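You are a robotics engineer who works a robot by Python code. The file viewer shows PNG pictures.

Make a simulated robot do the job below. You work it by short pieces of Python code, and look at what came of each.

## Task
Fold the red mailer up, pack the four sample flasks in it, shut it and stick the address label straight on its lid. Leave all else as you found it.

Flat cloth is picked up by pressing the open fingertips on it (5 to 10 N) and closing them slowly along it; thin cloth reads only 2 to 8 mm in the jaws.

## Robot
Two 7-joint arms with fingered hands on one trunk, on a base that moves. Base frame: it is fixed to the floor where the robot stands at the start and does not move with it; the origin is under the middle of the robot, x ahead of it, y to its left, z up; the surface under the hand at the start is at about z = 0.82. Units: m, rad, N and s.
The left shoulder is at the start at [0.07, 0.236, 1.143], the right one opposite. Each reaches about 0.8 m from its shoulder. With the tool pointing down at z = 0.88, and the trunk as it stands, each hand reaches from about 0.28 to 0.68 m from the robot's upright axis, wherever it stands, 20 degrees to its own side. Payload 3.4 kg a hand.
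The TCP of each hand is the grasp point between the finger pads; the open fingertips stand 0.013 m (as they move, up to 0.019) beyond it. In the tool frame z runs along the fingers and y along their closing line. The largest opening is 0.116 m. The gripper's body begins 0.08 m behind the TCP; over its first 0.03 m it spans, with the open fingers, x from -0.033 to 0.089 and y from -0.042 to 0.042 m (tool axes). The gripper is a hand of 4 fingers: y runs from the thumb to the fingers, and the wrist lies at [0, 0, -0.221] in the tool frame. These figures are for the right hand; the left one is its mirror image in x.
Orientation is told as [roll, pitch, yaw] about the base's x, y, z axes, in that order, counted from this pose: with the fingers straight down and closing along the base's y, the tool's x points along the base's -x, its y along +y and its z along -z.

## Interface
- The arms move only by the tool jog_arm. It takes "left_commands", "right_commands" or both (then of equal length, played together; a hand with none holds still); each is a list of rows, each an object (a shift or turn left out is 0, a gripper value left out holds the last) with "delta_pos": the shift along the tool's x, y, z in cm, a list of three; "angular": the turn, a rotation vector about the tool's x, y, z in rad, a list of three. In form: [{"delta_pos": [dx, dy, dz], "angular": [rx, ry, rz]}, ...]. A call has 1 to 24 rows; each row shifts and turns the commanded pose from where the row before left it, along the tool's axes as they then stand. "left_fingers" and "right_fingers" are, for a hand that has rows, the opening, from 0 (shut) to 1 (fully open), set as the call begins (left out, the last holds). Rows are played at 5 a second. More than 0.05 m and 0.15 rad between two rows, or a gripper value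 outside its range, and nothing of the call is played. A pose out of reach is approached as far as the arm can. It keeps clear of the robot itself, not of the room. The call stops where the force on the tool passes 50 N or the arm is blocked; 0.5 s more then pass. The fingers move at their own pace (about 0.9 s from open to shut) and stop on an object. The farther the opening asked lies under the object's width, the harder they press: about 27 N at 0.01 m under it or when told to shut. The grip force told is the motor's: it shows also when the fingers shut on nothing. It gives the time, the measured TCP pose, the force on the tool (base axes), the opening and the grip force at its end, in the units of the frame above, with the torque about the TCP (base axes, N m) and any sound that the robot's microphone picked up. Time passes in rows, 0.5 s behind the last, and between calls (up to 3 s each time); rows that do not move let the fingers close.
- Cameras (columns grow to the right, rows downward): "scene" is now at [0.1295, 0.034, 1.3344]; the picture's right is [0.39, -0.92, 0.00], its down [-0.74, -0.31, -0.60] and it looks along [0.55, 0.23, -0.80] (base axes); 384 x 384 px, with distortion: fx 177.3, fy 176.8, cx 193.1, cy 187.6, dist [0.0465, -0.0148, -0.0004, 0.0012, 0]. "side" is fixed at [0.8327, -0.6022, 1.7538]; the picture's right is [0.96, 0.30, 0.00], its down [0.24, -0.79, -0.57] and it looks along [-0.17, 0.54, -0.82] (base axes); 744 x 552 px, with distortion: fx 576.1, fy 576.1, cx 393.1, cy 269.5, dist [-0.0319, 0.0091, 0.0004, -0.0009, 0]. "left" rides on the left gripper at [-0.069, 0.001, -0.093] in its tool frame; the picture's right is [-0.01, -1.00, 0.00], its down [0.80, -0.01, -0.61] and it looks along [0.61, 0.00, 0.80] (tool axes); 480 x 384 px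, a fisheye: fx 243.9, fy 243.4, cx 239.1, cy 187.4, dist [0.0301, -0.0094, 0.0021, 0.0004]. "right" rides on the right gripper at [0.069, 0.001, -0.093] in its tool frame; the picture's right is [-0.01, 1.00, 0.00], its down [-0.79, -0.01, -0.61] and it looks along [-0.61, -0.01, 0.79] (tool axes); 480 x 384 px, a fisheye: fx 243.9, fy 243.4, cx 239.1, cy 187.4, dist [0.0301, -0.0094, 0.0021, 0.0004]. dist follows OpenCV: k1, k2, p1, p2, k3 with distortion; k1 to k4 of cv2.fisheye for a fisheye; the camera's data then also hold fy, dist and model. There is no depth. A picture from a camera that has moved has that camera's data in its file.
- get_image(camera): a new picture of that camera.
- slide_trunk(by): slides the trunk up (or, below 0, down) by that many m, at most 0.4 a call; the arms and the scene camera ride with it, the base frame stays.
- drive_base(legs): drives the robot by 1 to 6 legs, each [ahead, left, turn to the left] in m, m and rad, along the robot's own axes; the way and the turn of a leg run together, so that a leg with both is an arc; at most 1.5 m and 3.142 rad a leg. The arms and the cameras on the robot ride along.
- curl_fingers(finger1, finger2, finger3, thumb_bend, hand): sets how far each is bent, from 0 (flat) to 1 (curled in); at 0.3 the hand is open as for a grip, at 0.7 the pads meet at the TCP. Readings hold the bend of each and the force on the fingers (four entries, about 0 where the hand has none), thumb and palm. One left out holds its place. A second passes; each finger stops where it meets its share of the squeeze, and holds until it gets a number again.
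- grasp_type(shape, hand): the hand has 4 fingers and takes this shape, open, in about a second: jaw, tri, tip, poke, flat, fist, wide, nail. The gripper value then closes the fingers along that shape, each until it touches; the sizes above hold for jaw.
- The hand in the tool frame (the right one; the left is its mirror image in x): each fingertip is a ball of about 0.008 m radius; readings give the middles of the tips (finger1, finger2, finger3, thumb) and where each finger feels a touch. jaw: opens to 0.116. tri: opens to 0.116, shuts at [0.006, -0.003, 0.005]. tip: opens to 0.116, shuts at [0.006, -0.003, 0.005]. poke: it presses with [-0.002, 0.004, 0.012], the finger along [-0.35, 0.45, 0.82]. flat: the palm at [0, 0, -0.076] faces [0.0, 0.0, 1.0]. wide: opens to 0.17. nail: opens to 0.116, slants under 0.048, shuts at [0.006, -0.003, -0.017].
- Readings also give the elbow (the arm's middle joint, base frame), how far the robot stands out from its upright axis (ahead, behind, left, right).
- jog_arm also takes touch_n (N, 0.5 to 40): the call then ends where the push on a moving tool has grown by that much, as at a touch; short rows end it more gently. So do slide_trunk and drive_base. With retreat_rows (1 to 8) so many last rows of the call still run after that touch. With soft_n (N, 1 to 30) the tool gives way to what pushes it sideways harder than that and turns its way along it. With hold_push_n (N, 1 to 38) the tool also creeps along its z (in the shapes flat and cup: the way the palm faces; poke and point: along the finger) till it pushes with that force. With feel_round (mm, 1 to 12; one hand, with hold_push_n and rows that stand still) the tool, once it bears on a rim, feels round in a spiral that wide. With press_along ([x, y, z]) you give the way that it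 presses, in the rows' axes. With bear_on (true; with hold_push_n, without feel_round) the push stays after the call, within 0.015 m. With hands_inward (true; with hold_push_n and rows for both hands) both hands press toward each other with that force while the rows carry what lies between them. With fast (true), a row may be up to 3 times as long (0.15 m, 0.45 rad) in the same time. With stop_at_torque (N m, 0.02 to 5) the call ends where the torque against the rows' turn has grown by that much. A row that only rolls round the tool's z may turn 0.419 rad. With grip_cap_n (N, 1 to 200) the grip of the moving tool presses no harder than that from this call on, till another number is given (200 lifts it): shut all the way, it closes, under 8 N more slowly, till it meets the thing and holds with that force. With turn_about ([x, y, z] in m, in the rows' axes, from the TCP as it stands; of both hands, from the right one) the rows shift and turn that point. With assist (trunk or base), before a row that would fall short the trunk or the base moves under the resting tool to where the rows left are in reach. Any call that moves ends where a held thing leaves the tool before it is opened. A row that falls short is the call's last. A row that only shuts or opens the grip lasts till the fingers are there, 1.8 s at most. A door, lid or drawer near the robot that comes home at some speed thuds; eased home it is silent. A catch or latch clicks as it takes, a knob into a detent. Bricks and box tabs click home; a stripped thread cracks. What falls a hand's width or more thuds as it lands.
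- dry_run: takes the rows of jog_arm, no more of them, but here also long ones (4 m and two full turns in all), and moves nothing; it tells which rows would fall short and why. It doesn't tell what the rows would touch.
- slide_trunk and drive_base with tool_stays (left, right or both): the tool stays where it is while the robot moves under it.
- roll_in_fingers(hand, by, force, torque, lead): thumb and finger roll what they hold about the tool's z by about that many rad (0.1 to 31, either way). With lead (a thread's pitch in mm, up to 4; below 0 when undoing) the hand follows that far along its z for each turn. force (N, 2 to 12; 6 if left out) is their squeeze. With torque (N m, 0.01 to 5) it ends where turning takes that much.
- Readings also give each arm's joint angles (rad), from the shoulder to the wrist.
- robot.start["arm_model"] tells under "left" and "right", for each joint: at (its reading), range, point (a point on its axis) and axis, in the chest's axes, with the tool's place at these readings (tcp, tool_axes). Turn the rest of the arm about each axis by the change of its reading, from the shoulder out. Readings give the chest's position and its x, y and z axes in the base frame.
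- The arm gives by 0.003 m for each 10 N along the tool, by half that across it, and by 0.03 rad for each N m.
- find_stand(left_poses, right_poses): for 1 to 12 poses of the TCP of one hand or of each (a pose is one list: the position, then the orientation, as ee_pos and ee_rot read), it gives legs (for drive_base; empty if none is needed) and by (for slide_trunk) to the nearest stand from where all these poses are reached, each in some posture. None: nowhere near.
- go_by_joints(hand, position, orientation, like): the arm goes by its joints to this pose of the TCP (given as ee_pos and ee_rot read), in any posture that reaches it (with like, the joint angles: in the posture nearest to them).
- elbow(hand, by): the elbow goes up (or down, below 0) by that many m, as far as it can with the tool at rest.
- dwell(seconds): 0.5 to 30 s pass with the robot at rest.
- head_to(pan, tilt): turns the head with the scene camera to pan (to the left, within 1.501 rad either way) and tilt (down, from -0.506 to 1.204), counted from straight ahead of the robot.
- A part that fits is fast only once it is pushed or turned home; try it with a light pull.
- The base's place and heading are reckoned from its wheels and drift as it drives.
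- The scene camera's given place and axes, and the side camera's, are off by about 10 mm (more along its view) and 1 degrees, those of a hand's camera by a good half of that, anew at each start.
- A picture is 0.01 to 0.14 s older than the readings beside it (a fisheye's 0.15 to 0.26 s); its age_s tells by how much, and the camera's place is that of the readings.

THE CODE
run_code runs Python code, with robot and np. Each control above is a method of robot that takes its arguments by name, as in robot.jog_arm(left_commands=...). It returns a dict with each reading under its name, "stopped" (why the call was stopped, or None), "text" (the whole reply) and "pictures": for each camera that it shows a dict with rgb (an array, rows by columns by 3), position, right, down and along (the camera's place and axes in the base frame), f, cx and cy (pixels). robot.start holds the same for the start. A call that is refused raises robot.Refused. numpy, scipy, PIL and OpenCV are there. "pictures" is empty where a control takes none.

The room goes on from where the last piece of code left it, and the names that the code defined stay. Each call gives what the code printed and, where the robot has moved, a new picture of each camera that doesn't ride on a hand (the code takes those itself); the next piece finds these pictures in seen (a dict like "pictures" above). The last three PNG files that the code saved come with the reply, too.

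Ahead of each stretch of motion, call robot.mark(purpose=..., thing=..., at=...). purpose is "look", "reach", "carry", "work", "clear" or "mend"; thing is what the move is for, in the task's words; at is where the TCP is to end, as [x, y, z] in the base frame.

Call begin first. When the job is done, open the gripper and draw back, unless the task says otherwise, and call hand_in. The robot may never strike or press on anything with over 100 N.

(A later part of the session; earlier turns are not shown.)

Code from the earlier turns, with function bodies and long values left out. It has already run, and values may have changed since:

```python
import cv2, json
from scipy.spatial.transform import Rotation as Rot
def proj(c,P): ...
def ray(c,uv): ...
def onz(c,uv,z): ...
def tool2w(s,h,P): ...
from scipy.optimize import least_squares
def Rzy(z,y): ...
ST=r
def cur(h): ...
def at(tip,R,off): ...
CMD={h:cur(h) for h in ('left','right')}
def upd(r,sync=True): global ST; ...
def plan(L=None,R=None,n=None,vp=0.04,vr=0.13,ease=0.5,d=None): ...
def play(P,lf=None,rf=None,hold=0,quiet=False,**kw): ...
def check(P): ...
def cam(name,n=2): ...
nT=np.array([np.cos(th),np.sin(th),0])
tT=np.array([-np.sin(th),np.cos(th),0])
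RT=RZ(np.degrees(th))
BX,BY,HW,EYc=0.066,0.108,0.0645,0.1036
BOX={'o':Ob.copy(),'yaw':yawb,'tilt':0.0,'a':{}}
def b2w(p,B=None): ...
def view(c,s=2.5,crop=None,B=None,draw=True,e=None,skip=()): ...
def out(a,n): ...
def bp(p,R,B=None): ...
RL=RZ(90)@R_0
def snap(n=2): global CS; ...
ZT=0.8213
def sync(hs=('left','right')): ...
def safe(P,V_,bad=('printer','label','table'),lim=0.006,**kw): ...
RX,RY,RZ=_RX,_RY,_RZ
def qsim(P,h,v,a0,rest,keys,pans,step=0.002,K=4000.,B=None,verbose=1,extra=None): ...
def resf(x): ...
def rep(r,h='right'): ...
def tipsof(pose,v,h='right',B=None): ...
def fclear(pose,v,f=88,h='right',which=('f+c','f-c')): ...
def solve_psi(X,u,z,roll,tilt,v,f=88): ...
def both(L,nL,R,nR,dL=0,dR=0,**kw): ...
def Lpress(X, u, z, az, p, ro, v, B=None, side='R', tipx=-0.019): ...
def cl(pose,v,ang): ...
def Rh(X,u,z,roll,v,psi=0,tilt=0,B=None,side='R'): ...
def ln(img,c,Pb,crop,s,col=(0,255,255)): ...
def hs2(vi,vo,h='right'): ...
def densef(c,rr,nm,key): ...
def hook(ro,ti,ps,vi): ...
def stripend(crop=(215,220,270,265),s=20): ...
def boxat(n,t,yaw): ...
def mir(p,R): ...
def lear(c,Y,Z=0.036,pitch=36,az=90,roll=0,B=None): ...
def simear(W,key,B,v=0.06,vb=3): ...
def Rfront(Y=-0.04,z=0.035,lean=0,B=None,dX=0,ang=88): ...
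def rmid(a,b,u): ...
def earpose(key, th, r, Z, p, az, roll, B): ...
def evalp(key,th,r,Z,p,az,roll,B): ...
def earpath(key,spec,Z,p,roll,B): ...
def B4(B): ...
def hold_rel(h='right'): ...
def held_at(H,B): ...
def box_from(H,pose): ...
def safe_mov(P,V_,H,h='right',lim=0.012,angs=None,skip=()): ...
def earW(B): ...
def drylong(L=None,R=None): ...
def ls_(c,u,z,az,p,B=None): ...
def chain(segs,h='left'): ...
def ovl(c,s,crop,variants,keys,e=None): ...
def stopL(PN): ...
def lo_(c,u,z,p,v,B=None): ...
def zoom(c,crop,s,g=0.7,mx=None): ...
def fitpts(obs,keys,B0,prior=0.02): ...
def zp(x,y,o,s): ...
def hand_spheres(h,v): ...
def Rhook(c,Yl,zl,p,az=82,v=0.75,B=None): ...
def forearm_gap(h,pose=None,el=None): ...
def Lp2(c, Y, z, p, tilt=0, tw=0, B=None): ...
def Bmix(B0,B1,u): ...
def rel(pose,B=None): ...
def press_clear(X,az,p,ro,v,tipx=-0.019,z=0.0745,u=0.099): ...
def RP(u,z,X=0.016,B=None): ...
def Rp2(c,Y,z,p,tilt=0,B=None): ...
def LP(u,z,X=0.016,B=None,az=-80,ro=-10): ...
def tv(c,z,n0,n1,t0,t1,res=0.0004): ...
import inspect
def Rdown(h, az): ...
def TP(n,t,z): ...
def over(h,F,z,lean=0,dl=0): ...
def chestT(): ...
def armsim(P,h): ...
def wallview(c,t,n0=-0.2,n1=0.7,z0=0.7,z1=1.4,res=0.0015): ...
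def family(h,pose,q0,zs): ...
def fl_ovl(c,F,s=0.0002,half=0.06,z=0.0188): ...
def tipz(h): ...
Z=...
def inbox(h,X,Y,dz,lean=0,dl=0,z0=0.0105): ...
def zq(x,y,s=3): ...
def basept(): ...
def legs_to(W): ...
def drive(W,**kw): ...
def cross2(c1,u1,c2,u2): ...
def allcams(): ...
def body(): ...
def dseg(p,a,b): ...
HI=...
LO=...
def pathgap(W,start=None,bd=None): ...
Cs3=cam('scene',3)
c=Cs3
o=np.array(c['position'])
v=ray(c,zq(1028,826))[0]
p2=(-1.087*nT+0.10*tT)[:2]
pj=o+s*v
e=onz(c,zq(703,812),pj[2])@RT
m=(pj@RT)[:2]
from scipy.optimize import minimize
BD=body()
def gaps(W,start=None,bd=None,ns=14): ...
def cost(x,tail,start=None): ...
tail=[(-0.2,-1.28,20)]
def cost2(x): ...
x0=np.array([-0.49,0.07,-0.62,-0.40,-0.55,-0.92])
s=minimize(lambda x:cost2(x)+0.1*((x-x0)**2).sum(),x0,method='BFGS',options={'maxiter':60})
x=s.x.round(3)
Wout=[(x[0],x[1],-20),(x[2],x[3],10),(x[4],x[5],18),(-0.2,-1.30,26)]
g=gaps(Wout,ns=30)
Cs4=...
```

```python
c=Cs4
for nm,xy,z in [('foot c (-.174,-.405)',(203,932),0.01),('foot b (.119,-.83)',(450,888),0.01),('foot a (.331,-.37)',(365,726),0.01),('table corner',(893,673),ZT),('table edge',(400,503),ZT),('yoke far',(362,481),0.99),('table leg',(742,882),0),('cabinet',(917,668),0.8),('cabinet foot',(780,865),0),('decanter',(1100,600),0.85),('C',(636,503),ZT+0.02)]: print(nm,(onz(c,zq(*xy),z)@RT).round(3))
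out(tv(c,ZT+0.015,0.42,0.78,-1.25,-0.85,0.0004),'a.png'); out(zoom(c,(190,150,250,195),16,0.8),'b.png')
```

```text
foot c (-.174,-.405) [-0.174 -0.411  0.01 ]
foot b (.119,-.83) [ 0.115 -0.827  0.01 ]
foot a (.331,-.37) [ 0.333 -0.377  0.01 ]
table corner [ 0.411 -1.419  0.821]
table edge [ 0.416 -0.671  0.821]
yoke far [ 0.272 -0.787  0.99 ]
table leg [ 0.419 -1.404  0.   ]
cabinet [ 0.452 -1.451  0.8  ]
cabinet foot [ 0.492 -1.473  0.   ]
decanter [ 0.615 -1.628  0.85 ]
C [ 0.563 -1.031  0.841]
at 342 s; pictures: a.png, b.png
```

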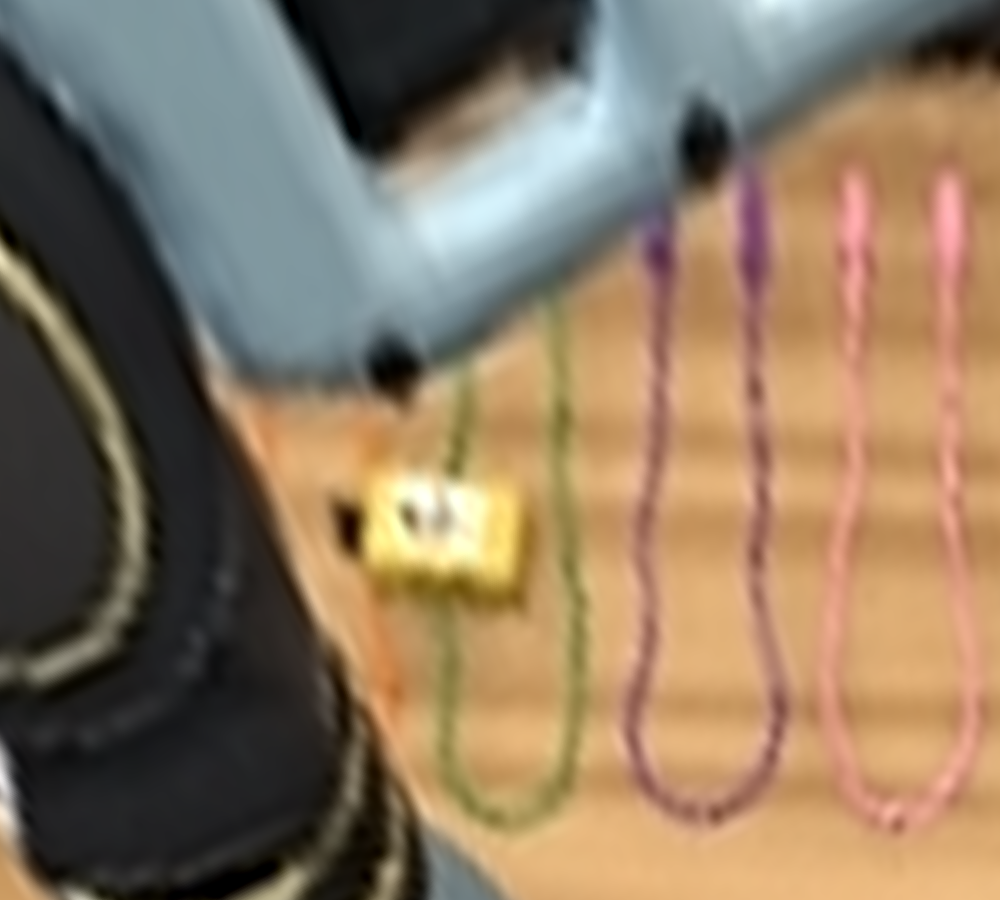

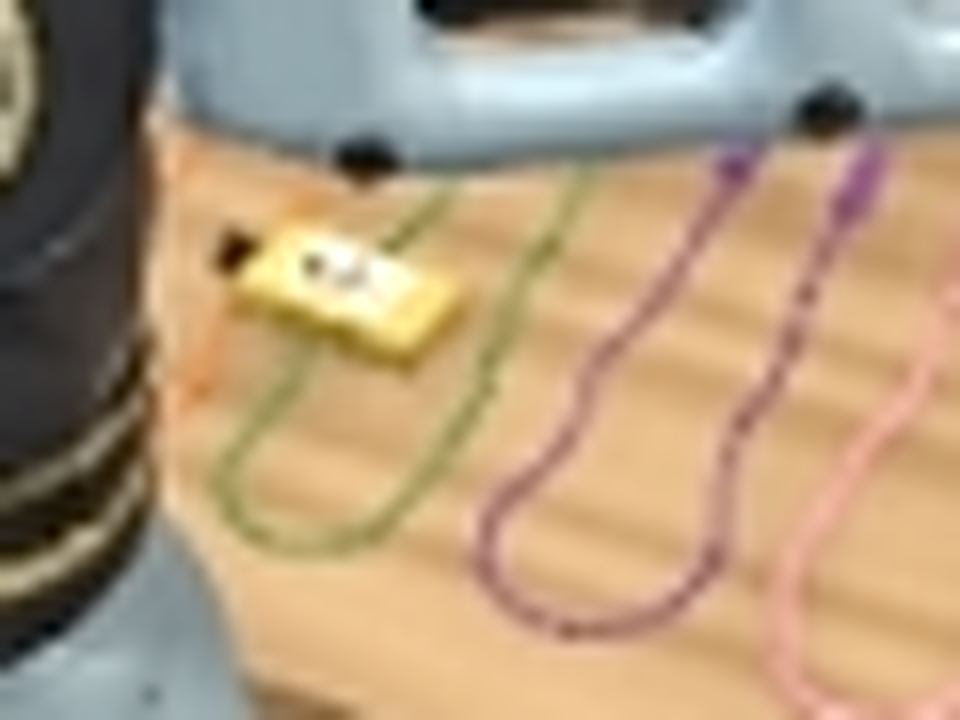

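```python
LO['table']=((0.414,-3),(0.414,0.7),0)
W=[(0.04,-1.305,32)]; pathgap(W); FC=(0.570,-1.028,88)
if min(v.min() for v in gaps(W,ns=20).values())>0.045:
    r=drive(W)
    hC=over('right',FC,0.075,6); pr,Rr=CMD['right']
    P=plan(R=[(0.5*(pr+hC[0])+[0,0,0.02],rmid(Rr,hC[1],0.55)),hC],n=8)
    safe(P,{'left':0.38,'right':0.5},show=0.02)
    drylong(R=[hC,over('right',FC,0.013,6)])
    if check(P):
        r=play(P,rf=0.5); sync()
        snap(3); out(np.hstack([fl_ovl(CS['right'],FC,z=0.021),fl_ovl(CS['scene'],FC,z=0.021)]),'a.png'); out(zoom(CS['right'],(0,0,480,384),2),'b.png')
```

```text
{'panel': (0.061, [0.04, -1.3]), 'table': (0.062, [0.04, -1.3])}
[[0.2179, -0.1137, 0.1103]]
t: 344.1
left_ee_pos: [0.3842, -0.9138, 0.989]
left_ee_rot: [-0.007, -0.005, -2.728]
left_wrist_force: [-0.6, -0.4, -0.3]
left_finger_gap: 0.0433
left_grasp_force: 0.1
left_finger forces: [0.0, 0.0, 0.0, 0.1, 0.1, 0.1]
left_joint angles: [2.058, 0.942, -1.864, 2.157, -1.281, 1.515, 2.466]
left_elbow: [0.1045, -0.8, 1.2262]
right_ee_pos: [0.492, -1.0342, 0.9912]
right_ee_rot: [0.002, 0.0, 1.026]
right_wrist_force: [-0.2, 0.4, 0.8]
right_finger_gap: 0.0433
right_grasp_force: 0.1
right_finger forces: [0.0, 0.0, 0.0, 0.0, 0.0, 0.0]
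right_joint angles: [2.08, 0.244, -1.864, 1.77, 2.035, -1.335, -0.52]
right_elbow: [0.6129, -1.3097, 1.2721]
base [ 0.039 -1.309 32.098] [0.44, 0.263, 0.509, 0.333]
{'hands': (0.0361, 0, 'f+omid', 'f+omid')}
every row is in reach
8 rows: every row is in reach
t: 346.2
left_ee_pos: [0.3841, -0.9139, 0.9912]
left_ee_rot: [-0.007, -0.003, -2.728]
left_wrist_force: [0.1, -0.1, 0.4]
left_finger_gap: 0.0433
left_grasp_force: 0.1
left_finger forces: [0.1, 0.1, 0.1, 0.0, 0.0, 0.1]
left_joint angles: [2.058, 0.946, -1.864, 2.162, -1.285, 1.513, 2.468]
left_elbow: [0.1045, -0.8, 1.2262]
right_ee_pos: [0.6895, -0.9612, 0.901]
right_ee_rot: [0.005, -0.105, 1.659]
right_wrist_force: [-0.6, 0.1, 0.6]
right_finger_gap: 0.057
right_grasp_force: 0.1
right_finger forces: [0.0, 0.0, 0.1, 0.1, 0.0, 0.1]
right_joint angles: [1.696, 0.195, -1.899, 1.011, 1.866, -1.281, -1.785]
right_elbow: [0.6257, -1.2804, 1.172]
right joints allow a turn about the tool's z of: [4.887, -1.222]
right off plan mm [-0.8 -2.1 -0.9] deg 0.3
at 346 s; pictures: scene, side, a.png, b.png
```

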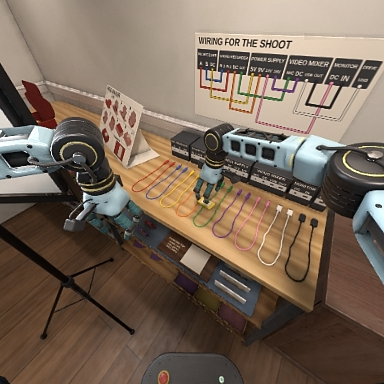

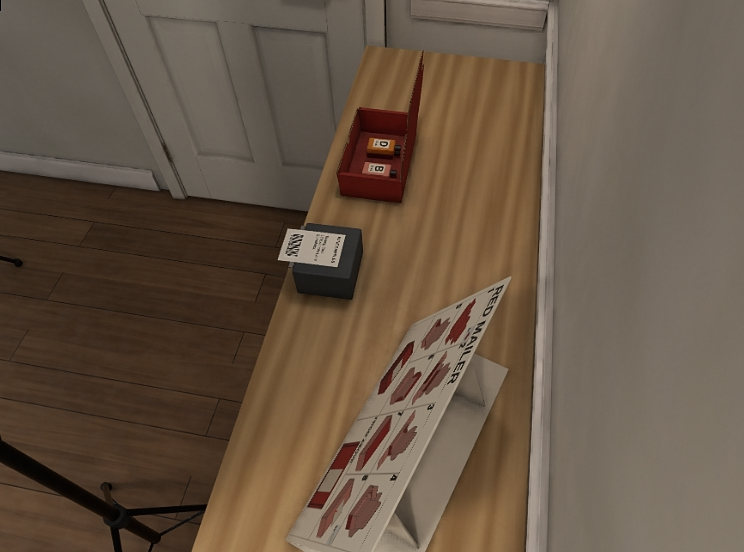

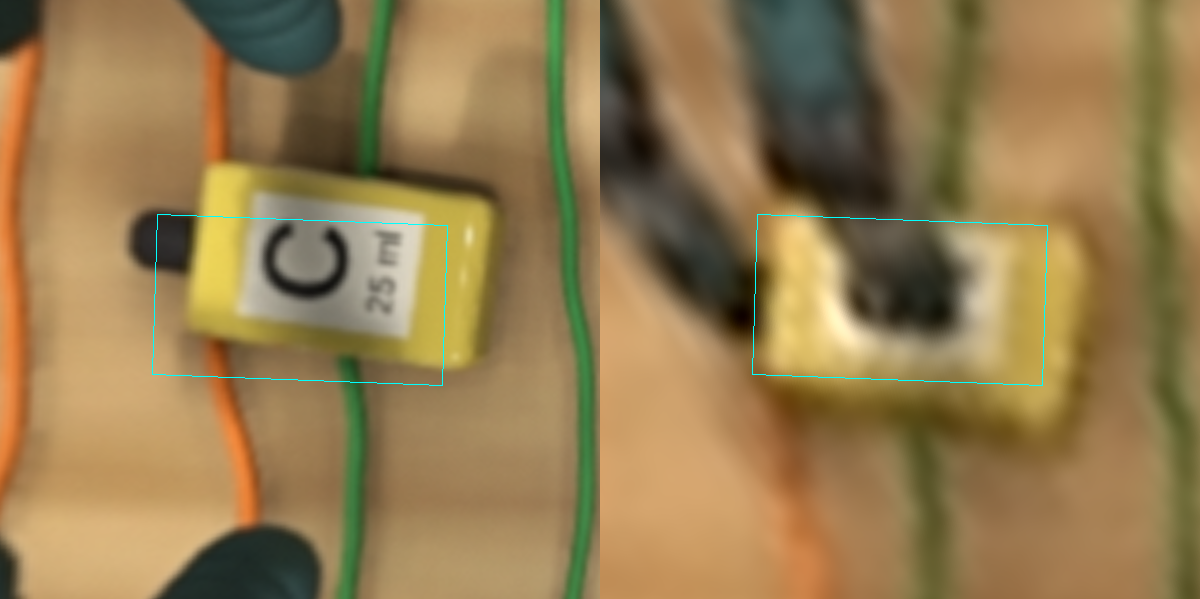

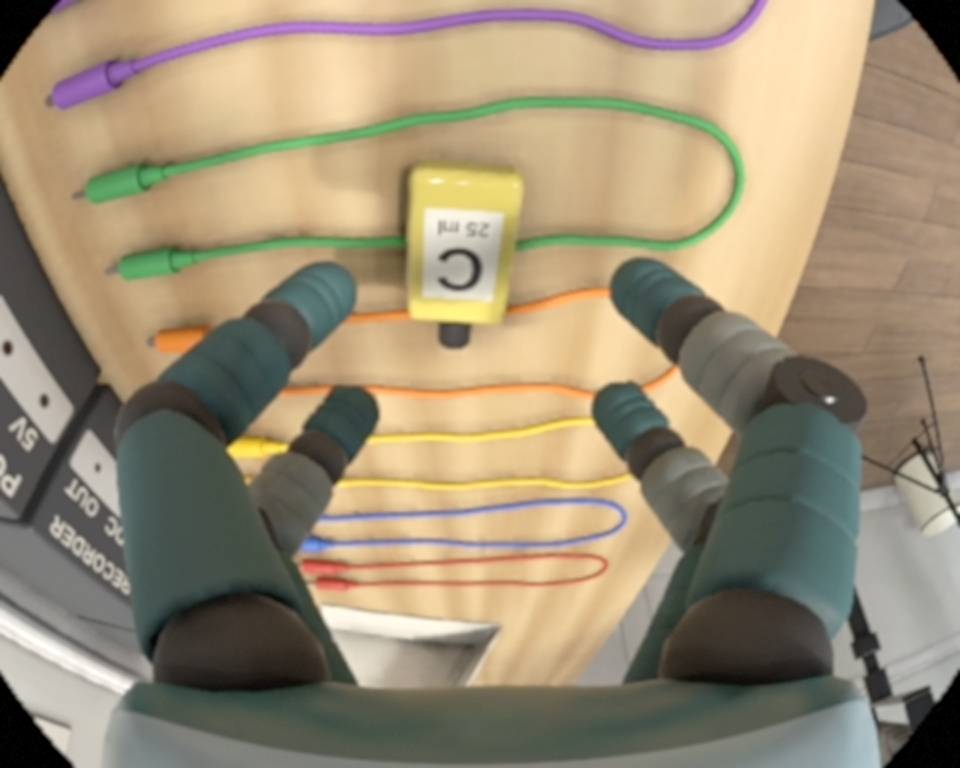

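```python
FC=(0.5768,-1.0348,83.5); gC=over('right',FC,0.0128,6,-0.001)
r=play(plan(R=[gC],n=5),quiet=True); print(r['stopped'],tipz('right'),ST['right_wrist_force'])
if not r['stopped'] and 9.5<tipz('right').min()<14:
    r=upd(robot.jog_arm(right_commands=Z,right_fingers=0.0,grip_cap_n=12),False); print(r['stopped'],r['right_finger_gap'],r['right_finger forces'],tipz('right')); zC=tipz('right').mean()
    Cg=cam('right',1)
    n,t,h=basept(); a=np.radians(h)
    def loc(ah,lf,z): return TP(n+ah*np.cos(a)-lf*np.sin(a),t+ah*np.sin(a)+lf*np.cos(a),z)
    Rcar=(loc(0.385,0.0,0.175),Rdown('right',h+10)); pr,Rr=CMD['right']
    P=plan(R=[(pr+[0,0,0.04]-0.004*tT,Rr),(0.5*(pr+Rcar[0])+[0,0,0.035],rmid(Rr,Rcar[1],0.5)),Rcar],n=11)
    ok=safe(P,{'left':0.38,'right':0.3},show=0.02)
    if 0.03<r['right_finger_gap']<0.038 and ok and check(P):
        robot.mark(purpose='carry',thing='sample flask C',at=list(b2w([0,-0.033,0.035])))
        r=play(P); sync(); print(ST['stands out'])
    snap(2); out(np.hstack([zoom(Cg,(0,0,480,384),1.5),zoom(CS['right'],(0,0,480,384),1.5)]),'b.png'); out(tv(CS['scene'],ZT+0.004,0.42,0.78,-1.25,-0.85,0.0005),'a.png')
```

```text
None [13.3 15.9 17.5 13.2] [0.1, 0.5, -0.8]
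None 0.034 [9.7, 8.2, 8.5, 0.0, 9.8, 0.1] [13.2 16.7 16.3 13.9]
{'hands': (0.0472, 10, 'f+omid', 'f+omid')}
11 rows: every row is in reach
t: 352.0
left_ee_pos: [0.384, -0.9137, 0.9912]
left_ee_rot: [-0.006, -0.005, -2.728]
left_wrist_force: [0.2, -0.2, 0.4]
left_finger_gap: 0.0433
left_grasp_force: 0.1
left_finger forces: [0.1, 0.1, 0.0, 0.1, 0.1, 0.0]
left_joint angles: [2.059, 0.944, -1.862, 2.157, -1.279, 1.517, 2.466]
left_elbow: [0.1015, -0.8018, 1.2234]
right_ee_pos: [0.4965, -1.0501, 0.9992]
right_ee_rot: [0.001, 0.002, 0.857]
right_wrist_force: [0.6, 0.7, -0.2]
right_finger_gap: 0.0329
right_grasp_force: 11.8
right_finger forces: [10.7, 6.5, 6.2, 0.0, 10.5, 0.0]
right_touch: [[0.0186, 0.0185, 0.0043], [-0.0177, 0.0184, 0.0122], [-0.015, -0.0198, 0.0114], [0.0189, -0.0194, 0.0035]]
right_joint angles: [2.115, 0.3, -1.868, 1.829, 2.051, -1.34, -0.354]
right_elbow: [0.6144, -1.3273, 1.2784]
right joints allow a turn about the tool's z of: [3.84, -2.618]
right off plan mm [1.3 2.8 2.9] deg 0.2
[0.43, 0.263, 0.51, 0.349]
at 352 s; pictures: scene, side, b.png, a.png
```

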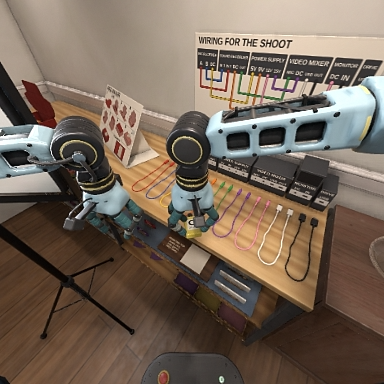

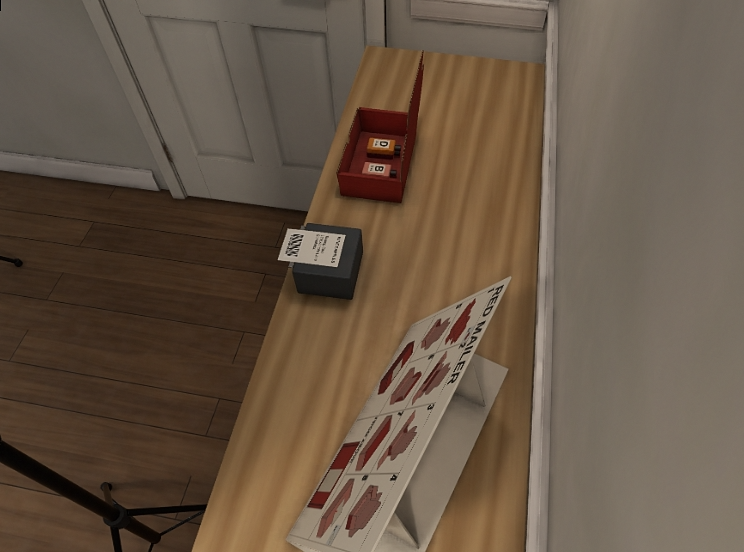

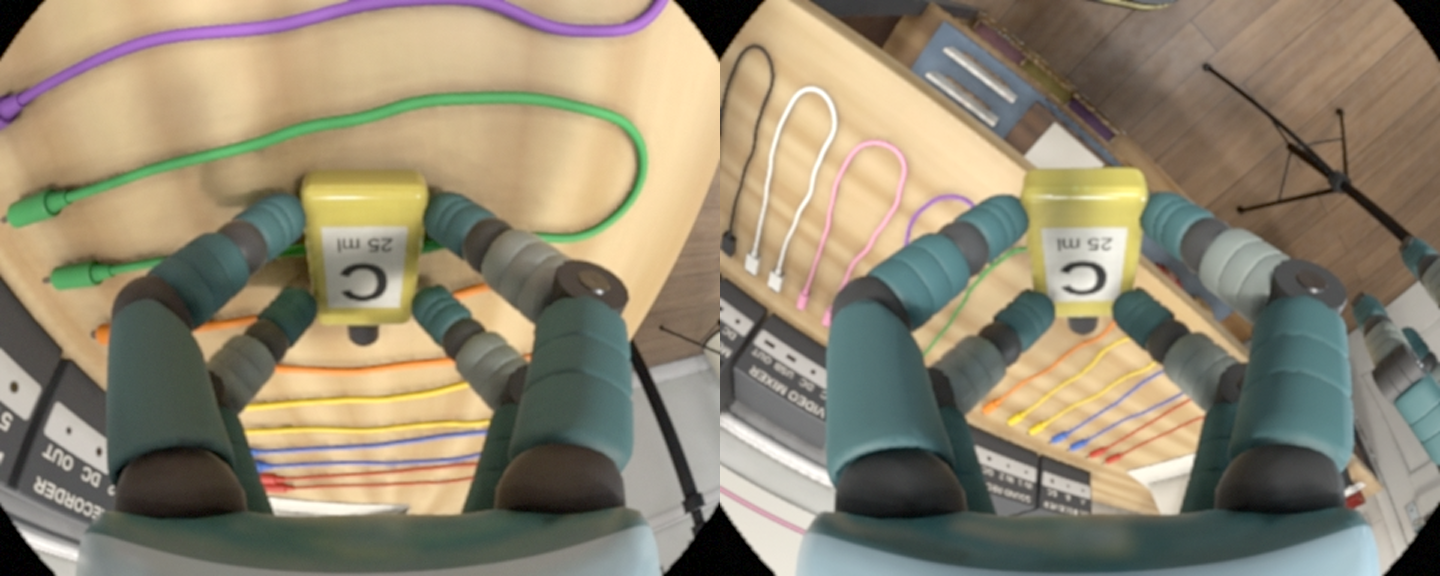

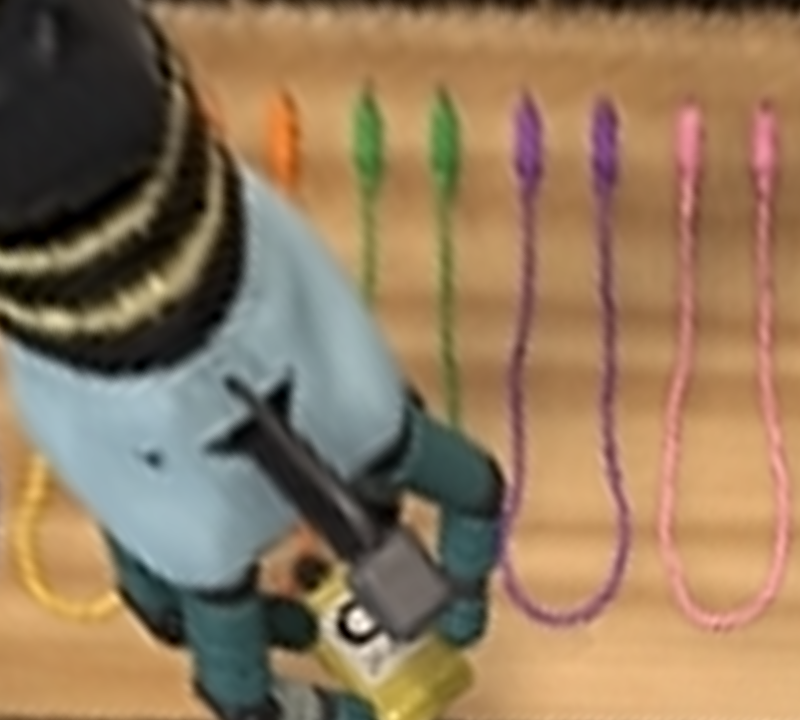

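```python
c0=CS['right']; c1=cam('right',2)
out(np.hstack([zoom(c,(170,95,320,245),4,0.9) for c in (Cg,c0,c1)]),'a.png')
print(ST['right_fingertips'],ST['right_bend'])
a0=np.array(c0['rgb']).astype(float)[100:240,190:300].mean(2); a1=np.array(c1['rgb']).astype(float)[100:240,190:300].mean(2)
print(cv2.phaseCorrelate(a0,a1))
```

```text
[[0.0185, 0.0237, 0.0044], [-0.0187, 0.0177, 0.0024], [-0.0183, -0.0177, 0.0028], [0.0187, -0.024, 0.0038]] [0.59, 0.64, 0.64, 0.58]
((-0.00911215197445614, -0.0002868243194029674), 0.9930054223661222)
at 352 s; pictures: a.png
```

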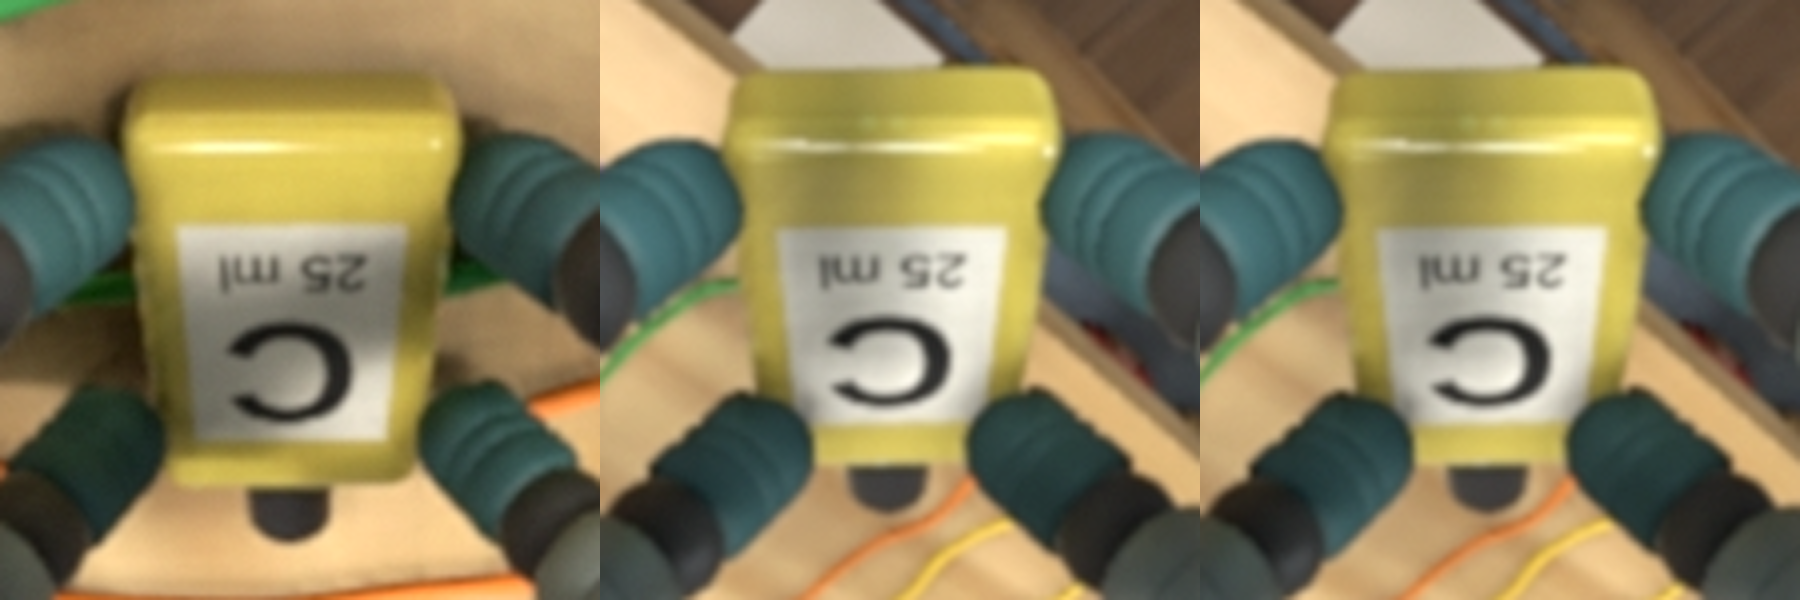

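```python
def labpose(c,uv,size,R0,p0):
    M=np.array([[-1,-1,0],[-1,1,0],[1,1,0],[1,-1,0]])*[size[0]/2,size[1]/2,0]
    f=lambda x:(proj(c,p0+x[:3]*0.01+M@(Rot.from_rotvec(x[3:]).as_matrix()@R0).T)-uv).ravel()
    s=least_squares(f,np.zeros(6)); return p0+s.x[:3]*0.01,Rot.from_rotvec(s.x[3:]).as_matrix()@R0,np.abs(s.fun).max()
size=(0.0344*1.012,0.0246*1.012)
for nm,c,pts,ox,pose in [('grip',Cg,[(177,226),(407,225),(389,440),(196,441)],0,gC),('now',c1,[(1378,228),(1607,227),(1586,422),(1398,423)],1200,cur('right'))]:
    uv=np.array([zp(x-ox,y,(170,95),4) for x,y in pts]); Rh=pose[1]; R0=np.stack([-Rh[:,0],Rh[:,1],-Rh[:,2]],1)
    p,R,e=labpose(c,uv,size,R0,pose[0]); ph=np.array(c['position'])
    print(nm,'label z above table %.4f'%(p[2]-ZT),'in tool',(Rh.T@(p-pose[0])).round(4),'axis in tool',(Rh.T@R[:,0]).round(3),'err',round(e,2))
    if nm=='now':
        T=tool2w(ST,'right',np.array(ST['right_fingertips'])); print('tips in flask frame (mm)',((T-p)@R*1000).round(1).tolist())
```

```text
grip label z above table 0.0195 in tool [-0.0024  0.0005 -0.0005] axis in tool [-0.993  0.001  0.118] err 0.49
now label z above table 0.1737 in tool [0.0007 0.0025 0.0042] axis in tool [-0.978 -0.001  0.21 ] err 0.37
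tips in flask frame (mm) [[-17.4, 21.1, -4.2], [18.6, 15.3, 5.6], [18.3, -20.1, 5.7], [-17.7, -26.6, -3.0]]
at 352 s; pictures: none, as the robot has not moved
```

```python
R13=over('right',FC,0.0105,12.5)[1]
pS=at(TP(FC[0],FC[1],0.0235),R13,[0,0,0.005]); pr,Rr=CMD['right']
P=plan(R=[(0.45*pr+0.55*pS[0]+[0,0,0.025],rmid(Rr,R13,0.6)),(pS[0]+[0,0,0.03],R13),pS],n=11)
if check(P):
    robot.mark(purpose='mend',thing='sample flask C',at=list(pS[0]))
    r=play(P,quiet=True); print(r['stopped'],tipz('right'),ST['right_wrist_force'],ST['right_finger forces'],ST['right_bend'])
    if not r['stopped'] and abs(ST['right_wrist_force'][2])<2:
        r=play(plan(R=[(pS[0]-[0,0,0.006],R13)],n=3,ease=0),touch_n=2.0,quiet=True); print(r['stopped'],tipz('right'),ST['right_wrist_force'],ST['right_finger forces'])
    c1=cam('right',2); out(zoom(c1,(0,0,480,384),2),'b.png')
```

```text
11 rows: every row is in reach
None [16.7 25.5 26.2 17.3] [0.5, -0.3, -1.0] [10.4, 5.8, 5.7, 0.0, 10.6, 0.0] [0.59, 0.64, 0.64, 0.58]
None [13.6 22.4 23.1 14.2] [-0.3, -0.4, 0.8] [10.7, 6.0, 5.5, 0.0, 10.8, 0.1]
at 356 s; pictures: scene, side, b.png
```

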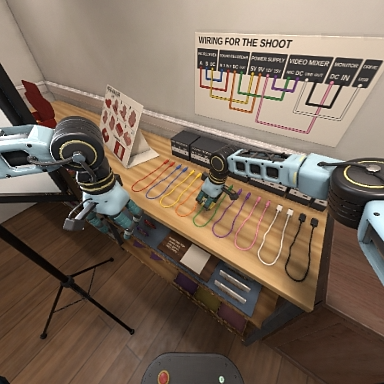

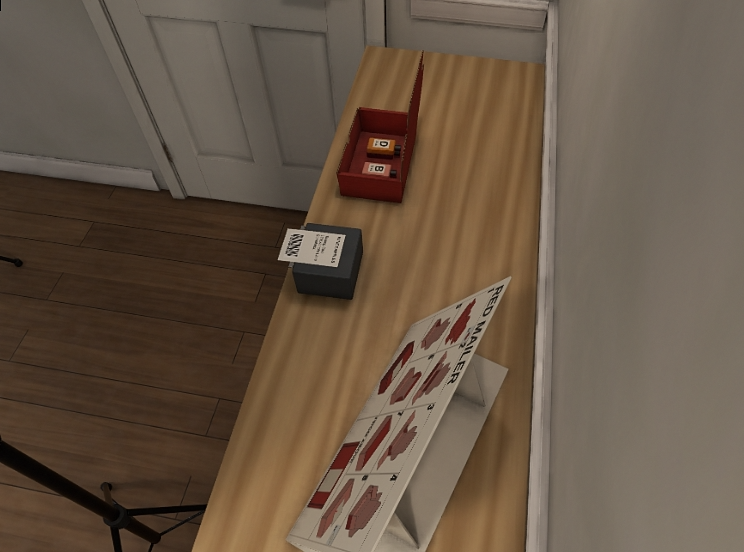

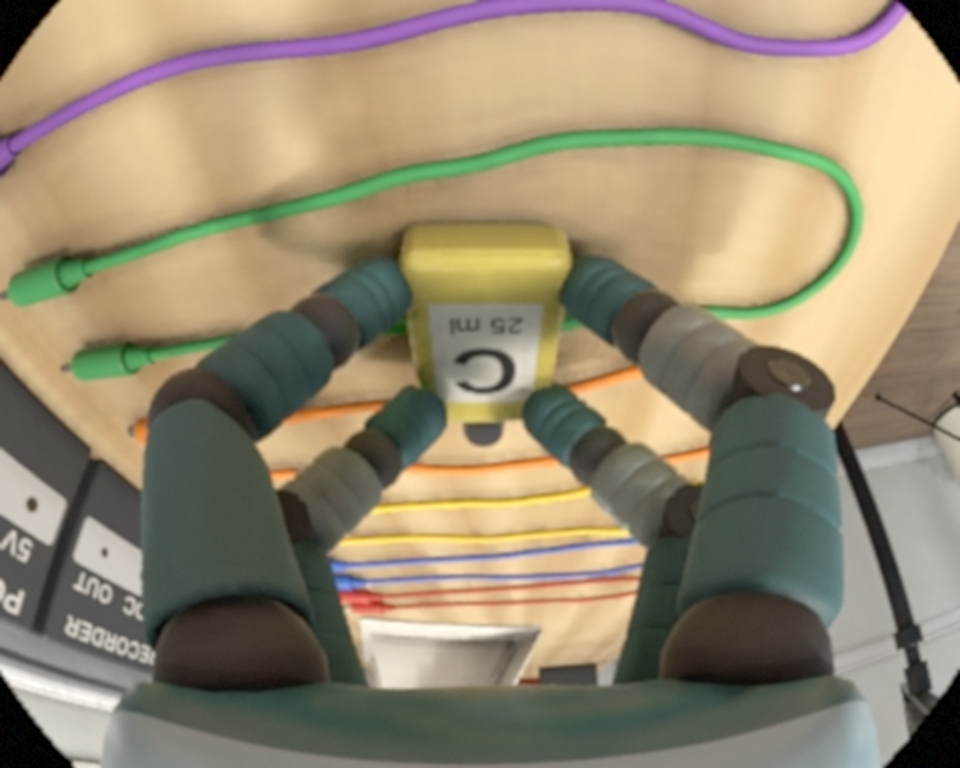

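```python
R2_=over('right',FC,0.0105,2)[1]; gC=at(TP(FC[0],FC[1],0.0088),R2_,[0,0,0.005])
drylong(R=[gC])
P=chain([([CMD['right']],dict(n=1)),([gC],dict(n=4))],'right')
r=play(P,rf=0.42,quiet=True); print(r['stopped'],tipz('right'),ST['right_wrist_force'])
if not r['stopped'] and tipz('right').max()<12.5:
    r=upd(robot.jog_arm(right_commands=Z,right_fingers=0.0,grip_cap_n=12),False); print(r['stopped'],r['right_finger_gap'],r['right_finger forces'],tipz('right'),r.get('right_touch')); zC=tipz('right').mean()
Cg=cam('right',2); out(zoom(Cg,(0,0,480,384),2),'b.png')
```

```text
every row is in reach
None [6.7 7.3 8.8 6.6] [0.1, 2.7, 4.6]
None 0.0356 [1.9, 1.0, 0.9, 0.0, 5.3, 0.0] [ 8.2  9.6 10.1  8. ] [[0.0217, 0.0248, 0.0114], [-0.0192, 0.019, 0.0053], [-0.0186, -0.0191, 0.0045], [0.0236, -0.0282, 0.0125]]
at 359 s; pictures: scene, side, b.png
```

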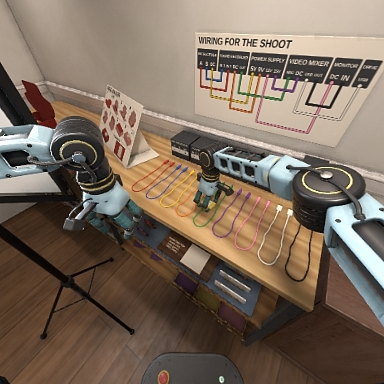

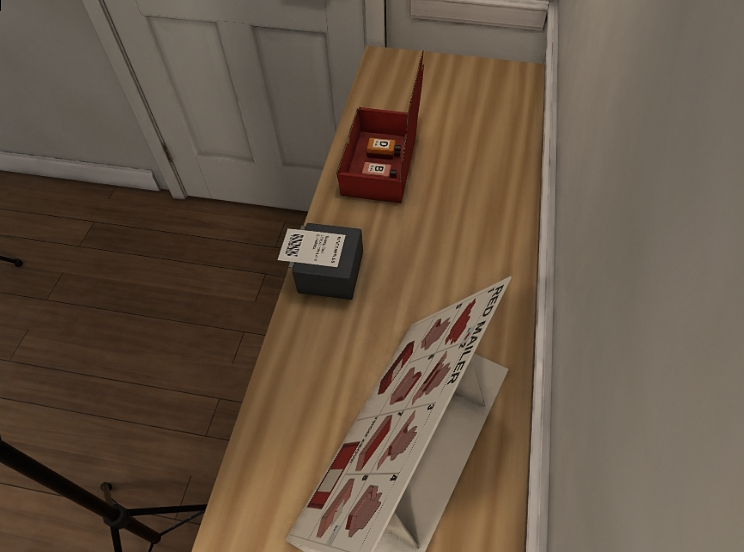

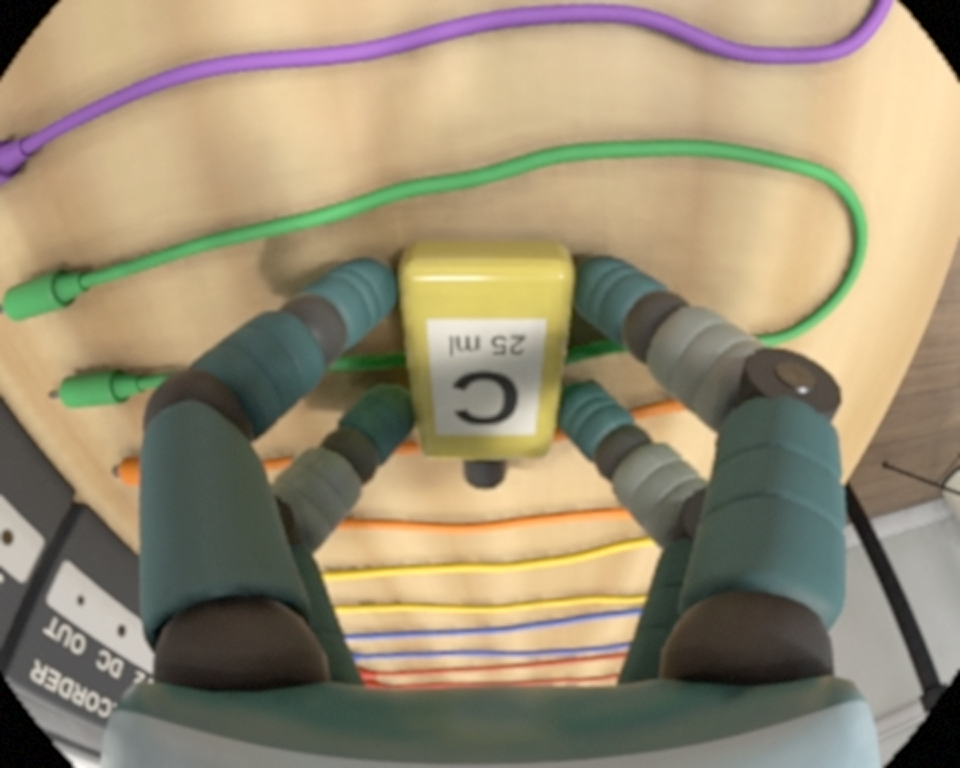

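```python
pr,Rr=CMD['right']
r=play({'right':[(pr+[0,0,0.002],Rr)]},rf=0.0,hold=2,quiet=True,grip_cap_n=13); print(r['stopped'],r['right_finger_gap'],r['right_finger forces'],tipz('right'),r.get('right_touch'),r['right_wrist_force'])
```

```text
None 0.034 [11.8, 11.8, 11.6, 0.0, 12.0, 0.0] [7.8 8.1 9.1 7.2] [[0.019, 0.0186, 0.0042], [-0.0188, 0.0187, 0.0053], [-0.018, -0.0187, 0.0042], [0.0195, -0.0188, 0.0035]] [0.6, -0.9, 0.4]
at 359 s; pictures: scene, side
```

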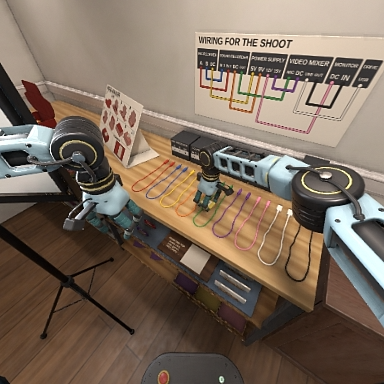

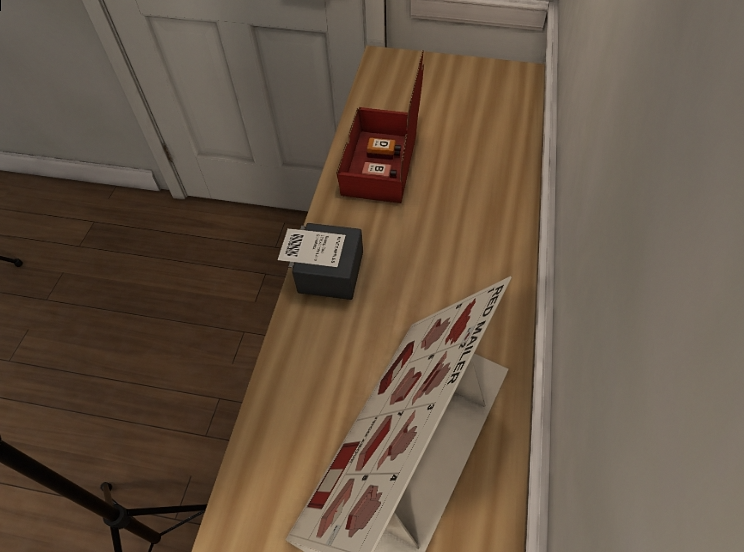

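```python
n,t,h=basept(); a=np.radians(h); zC=tipz('right').mean(); RgC=Rdown('right',FC[2]).T@CMD['right'][1]
Rcar=(loc(0.385,0.008,0.172),Rdown('right',h+10)); pr,Rr=CMD['right']
P=plan(R=[(pr+[0,0,0.04]-0.004*tT,Rr),(0.5*(pr+Rcar[0])+[0,0,0.035],rmid(Rr,Rcar[1],0.5)),Rcar],n=11)
ok=safe(P,{'left':0.38,'right':0.3},show=0.0)
if check(P):
    robot.mark(purpose='carry',thing='sample flask C',at=list(b2w([0,-0.033,0.035])))
    r=play(P); sync(); print(ST['stands out'])
c1=cam('right',2); out(zoom(c1,(0,0,480,384),1.5),'b.png')
YV=np.array([0,1.,0])
def lidf(lid,b=None):
    b=BOX['a']['b'] if b is None else b; br,lr=np.radians([b,b+lid])
    return np.array([BX+HW*np.cos(br),0,0.001+HW*np.sin(br)]),np.array([np.cos(lr),0,np.sin(lr)]),np.array([-np.sin(lr),0,np.cos(lr)])
def side(h,pose,B=None): return bp(*(pose if h=='left' else mir(*pose)),B)
def dustp(h,lid,phi,s=0.085,d=0.034,p=45,back=0,over_=0,B=None,b=None):
    Hg,es,en=lidf(lid,b); f=np.radians(phi); ed=np.cos(f)*YV+np.sin(f)*en; tip=Hg+s*es+0.096*YV+d*ed
    f=np.radians(phi+over_); ed=np.cos(f)*YV+np.sin(f)*en; ef=-np.sin(f)*YV+np.cos(f)*en; pp=np.radians(p); z=-np.cos(pp)*ed-np.sin(pp)*es
    return side(h,at(tip-back*z,Rzy(z,ef),[0,0,0.005]),B)
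def tuckp(h,lid,psi,Y=0.045,d=0.034,p=42,back=0,over_=0,B=None,b=None):
    Hg,es,en=lidf(lid,b); f=np.radians(psi); et=np.cos(f)*es+np.sin(f)*en; tip=Hg+0.128*es+Y*YV+d*et
    f=np.radians(psi+over_); et=np.cos(f)*es+np.sin(f)*en; nn=-np.sin(f)*es+np.cos(f)*en; pp=np.radians(p); z=-np.cos(pp)*YV-np.sin(pp)*et
    return side(h,at(tip-back*z,Rzy(z,nn),[0,0,0.005]),B)
def frontp(h,Y=0.05,z=0.042,lean=15,up=0,B=None):
    R=RX(-lean)@RY(-2)@RL; return side(h,at(np.array([-BX-z*0.035,Y,z])-up*R[:,2],R,[0,0,0.005]),B)
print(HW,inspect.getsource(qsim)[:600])
```

```text
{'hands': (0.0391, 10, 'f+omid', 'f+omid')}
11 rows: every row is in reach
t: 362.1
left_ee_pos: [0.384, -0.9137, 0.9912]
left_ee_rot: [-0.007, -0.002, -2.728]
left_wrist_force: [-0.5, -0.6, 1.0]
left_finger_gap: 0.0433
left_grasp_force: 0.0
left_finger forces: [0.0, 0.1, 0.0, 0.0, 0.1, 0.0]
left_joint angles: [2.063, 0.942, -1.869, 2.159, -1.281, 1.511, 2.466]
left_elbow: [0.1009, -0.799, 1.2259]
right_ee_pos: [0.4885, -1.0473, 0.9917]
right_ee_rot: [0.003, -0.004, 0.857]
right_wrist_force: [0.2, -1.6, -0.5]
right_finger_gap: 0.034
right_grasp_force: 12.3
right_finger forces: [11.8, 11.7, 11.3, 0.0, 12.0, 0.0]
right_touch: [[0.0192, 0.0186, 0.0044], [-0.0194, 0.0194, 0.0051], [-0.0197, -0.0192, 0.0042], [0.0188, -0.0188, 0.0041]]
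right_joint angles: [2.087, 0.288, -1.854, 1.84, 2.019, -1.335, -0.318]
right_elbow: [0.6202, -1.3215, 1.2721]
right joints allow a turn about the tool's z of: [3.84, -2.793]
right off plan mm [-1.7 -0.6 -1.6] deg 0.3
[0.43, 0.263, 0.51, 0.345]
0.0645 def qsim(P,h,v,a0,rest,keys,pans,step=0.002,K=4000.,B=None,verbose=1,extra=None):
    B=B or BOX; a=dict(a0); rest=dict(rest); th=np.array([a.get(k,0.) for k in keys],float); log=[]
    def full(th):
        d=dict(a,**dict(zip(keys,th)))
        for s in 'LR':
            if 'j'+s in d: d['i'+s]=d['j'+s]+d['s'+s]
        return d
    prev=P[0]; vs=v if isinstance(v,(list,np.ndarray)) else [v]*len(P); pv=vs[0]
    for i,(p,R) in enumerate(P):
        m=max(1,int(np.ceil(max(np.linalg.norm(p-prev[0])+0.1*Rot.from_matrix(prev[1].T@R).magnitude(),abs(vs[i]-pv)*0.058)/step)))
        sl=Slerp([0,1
at 362 s; pictures: scene, side, b.png
```

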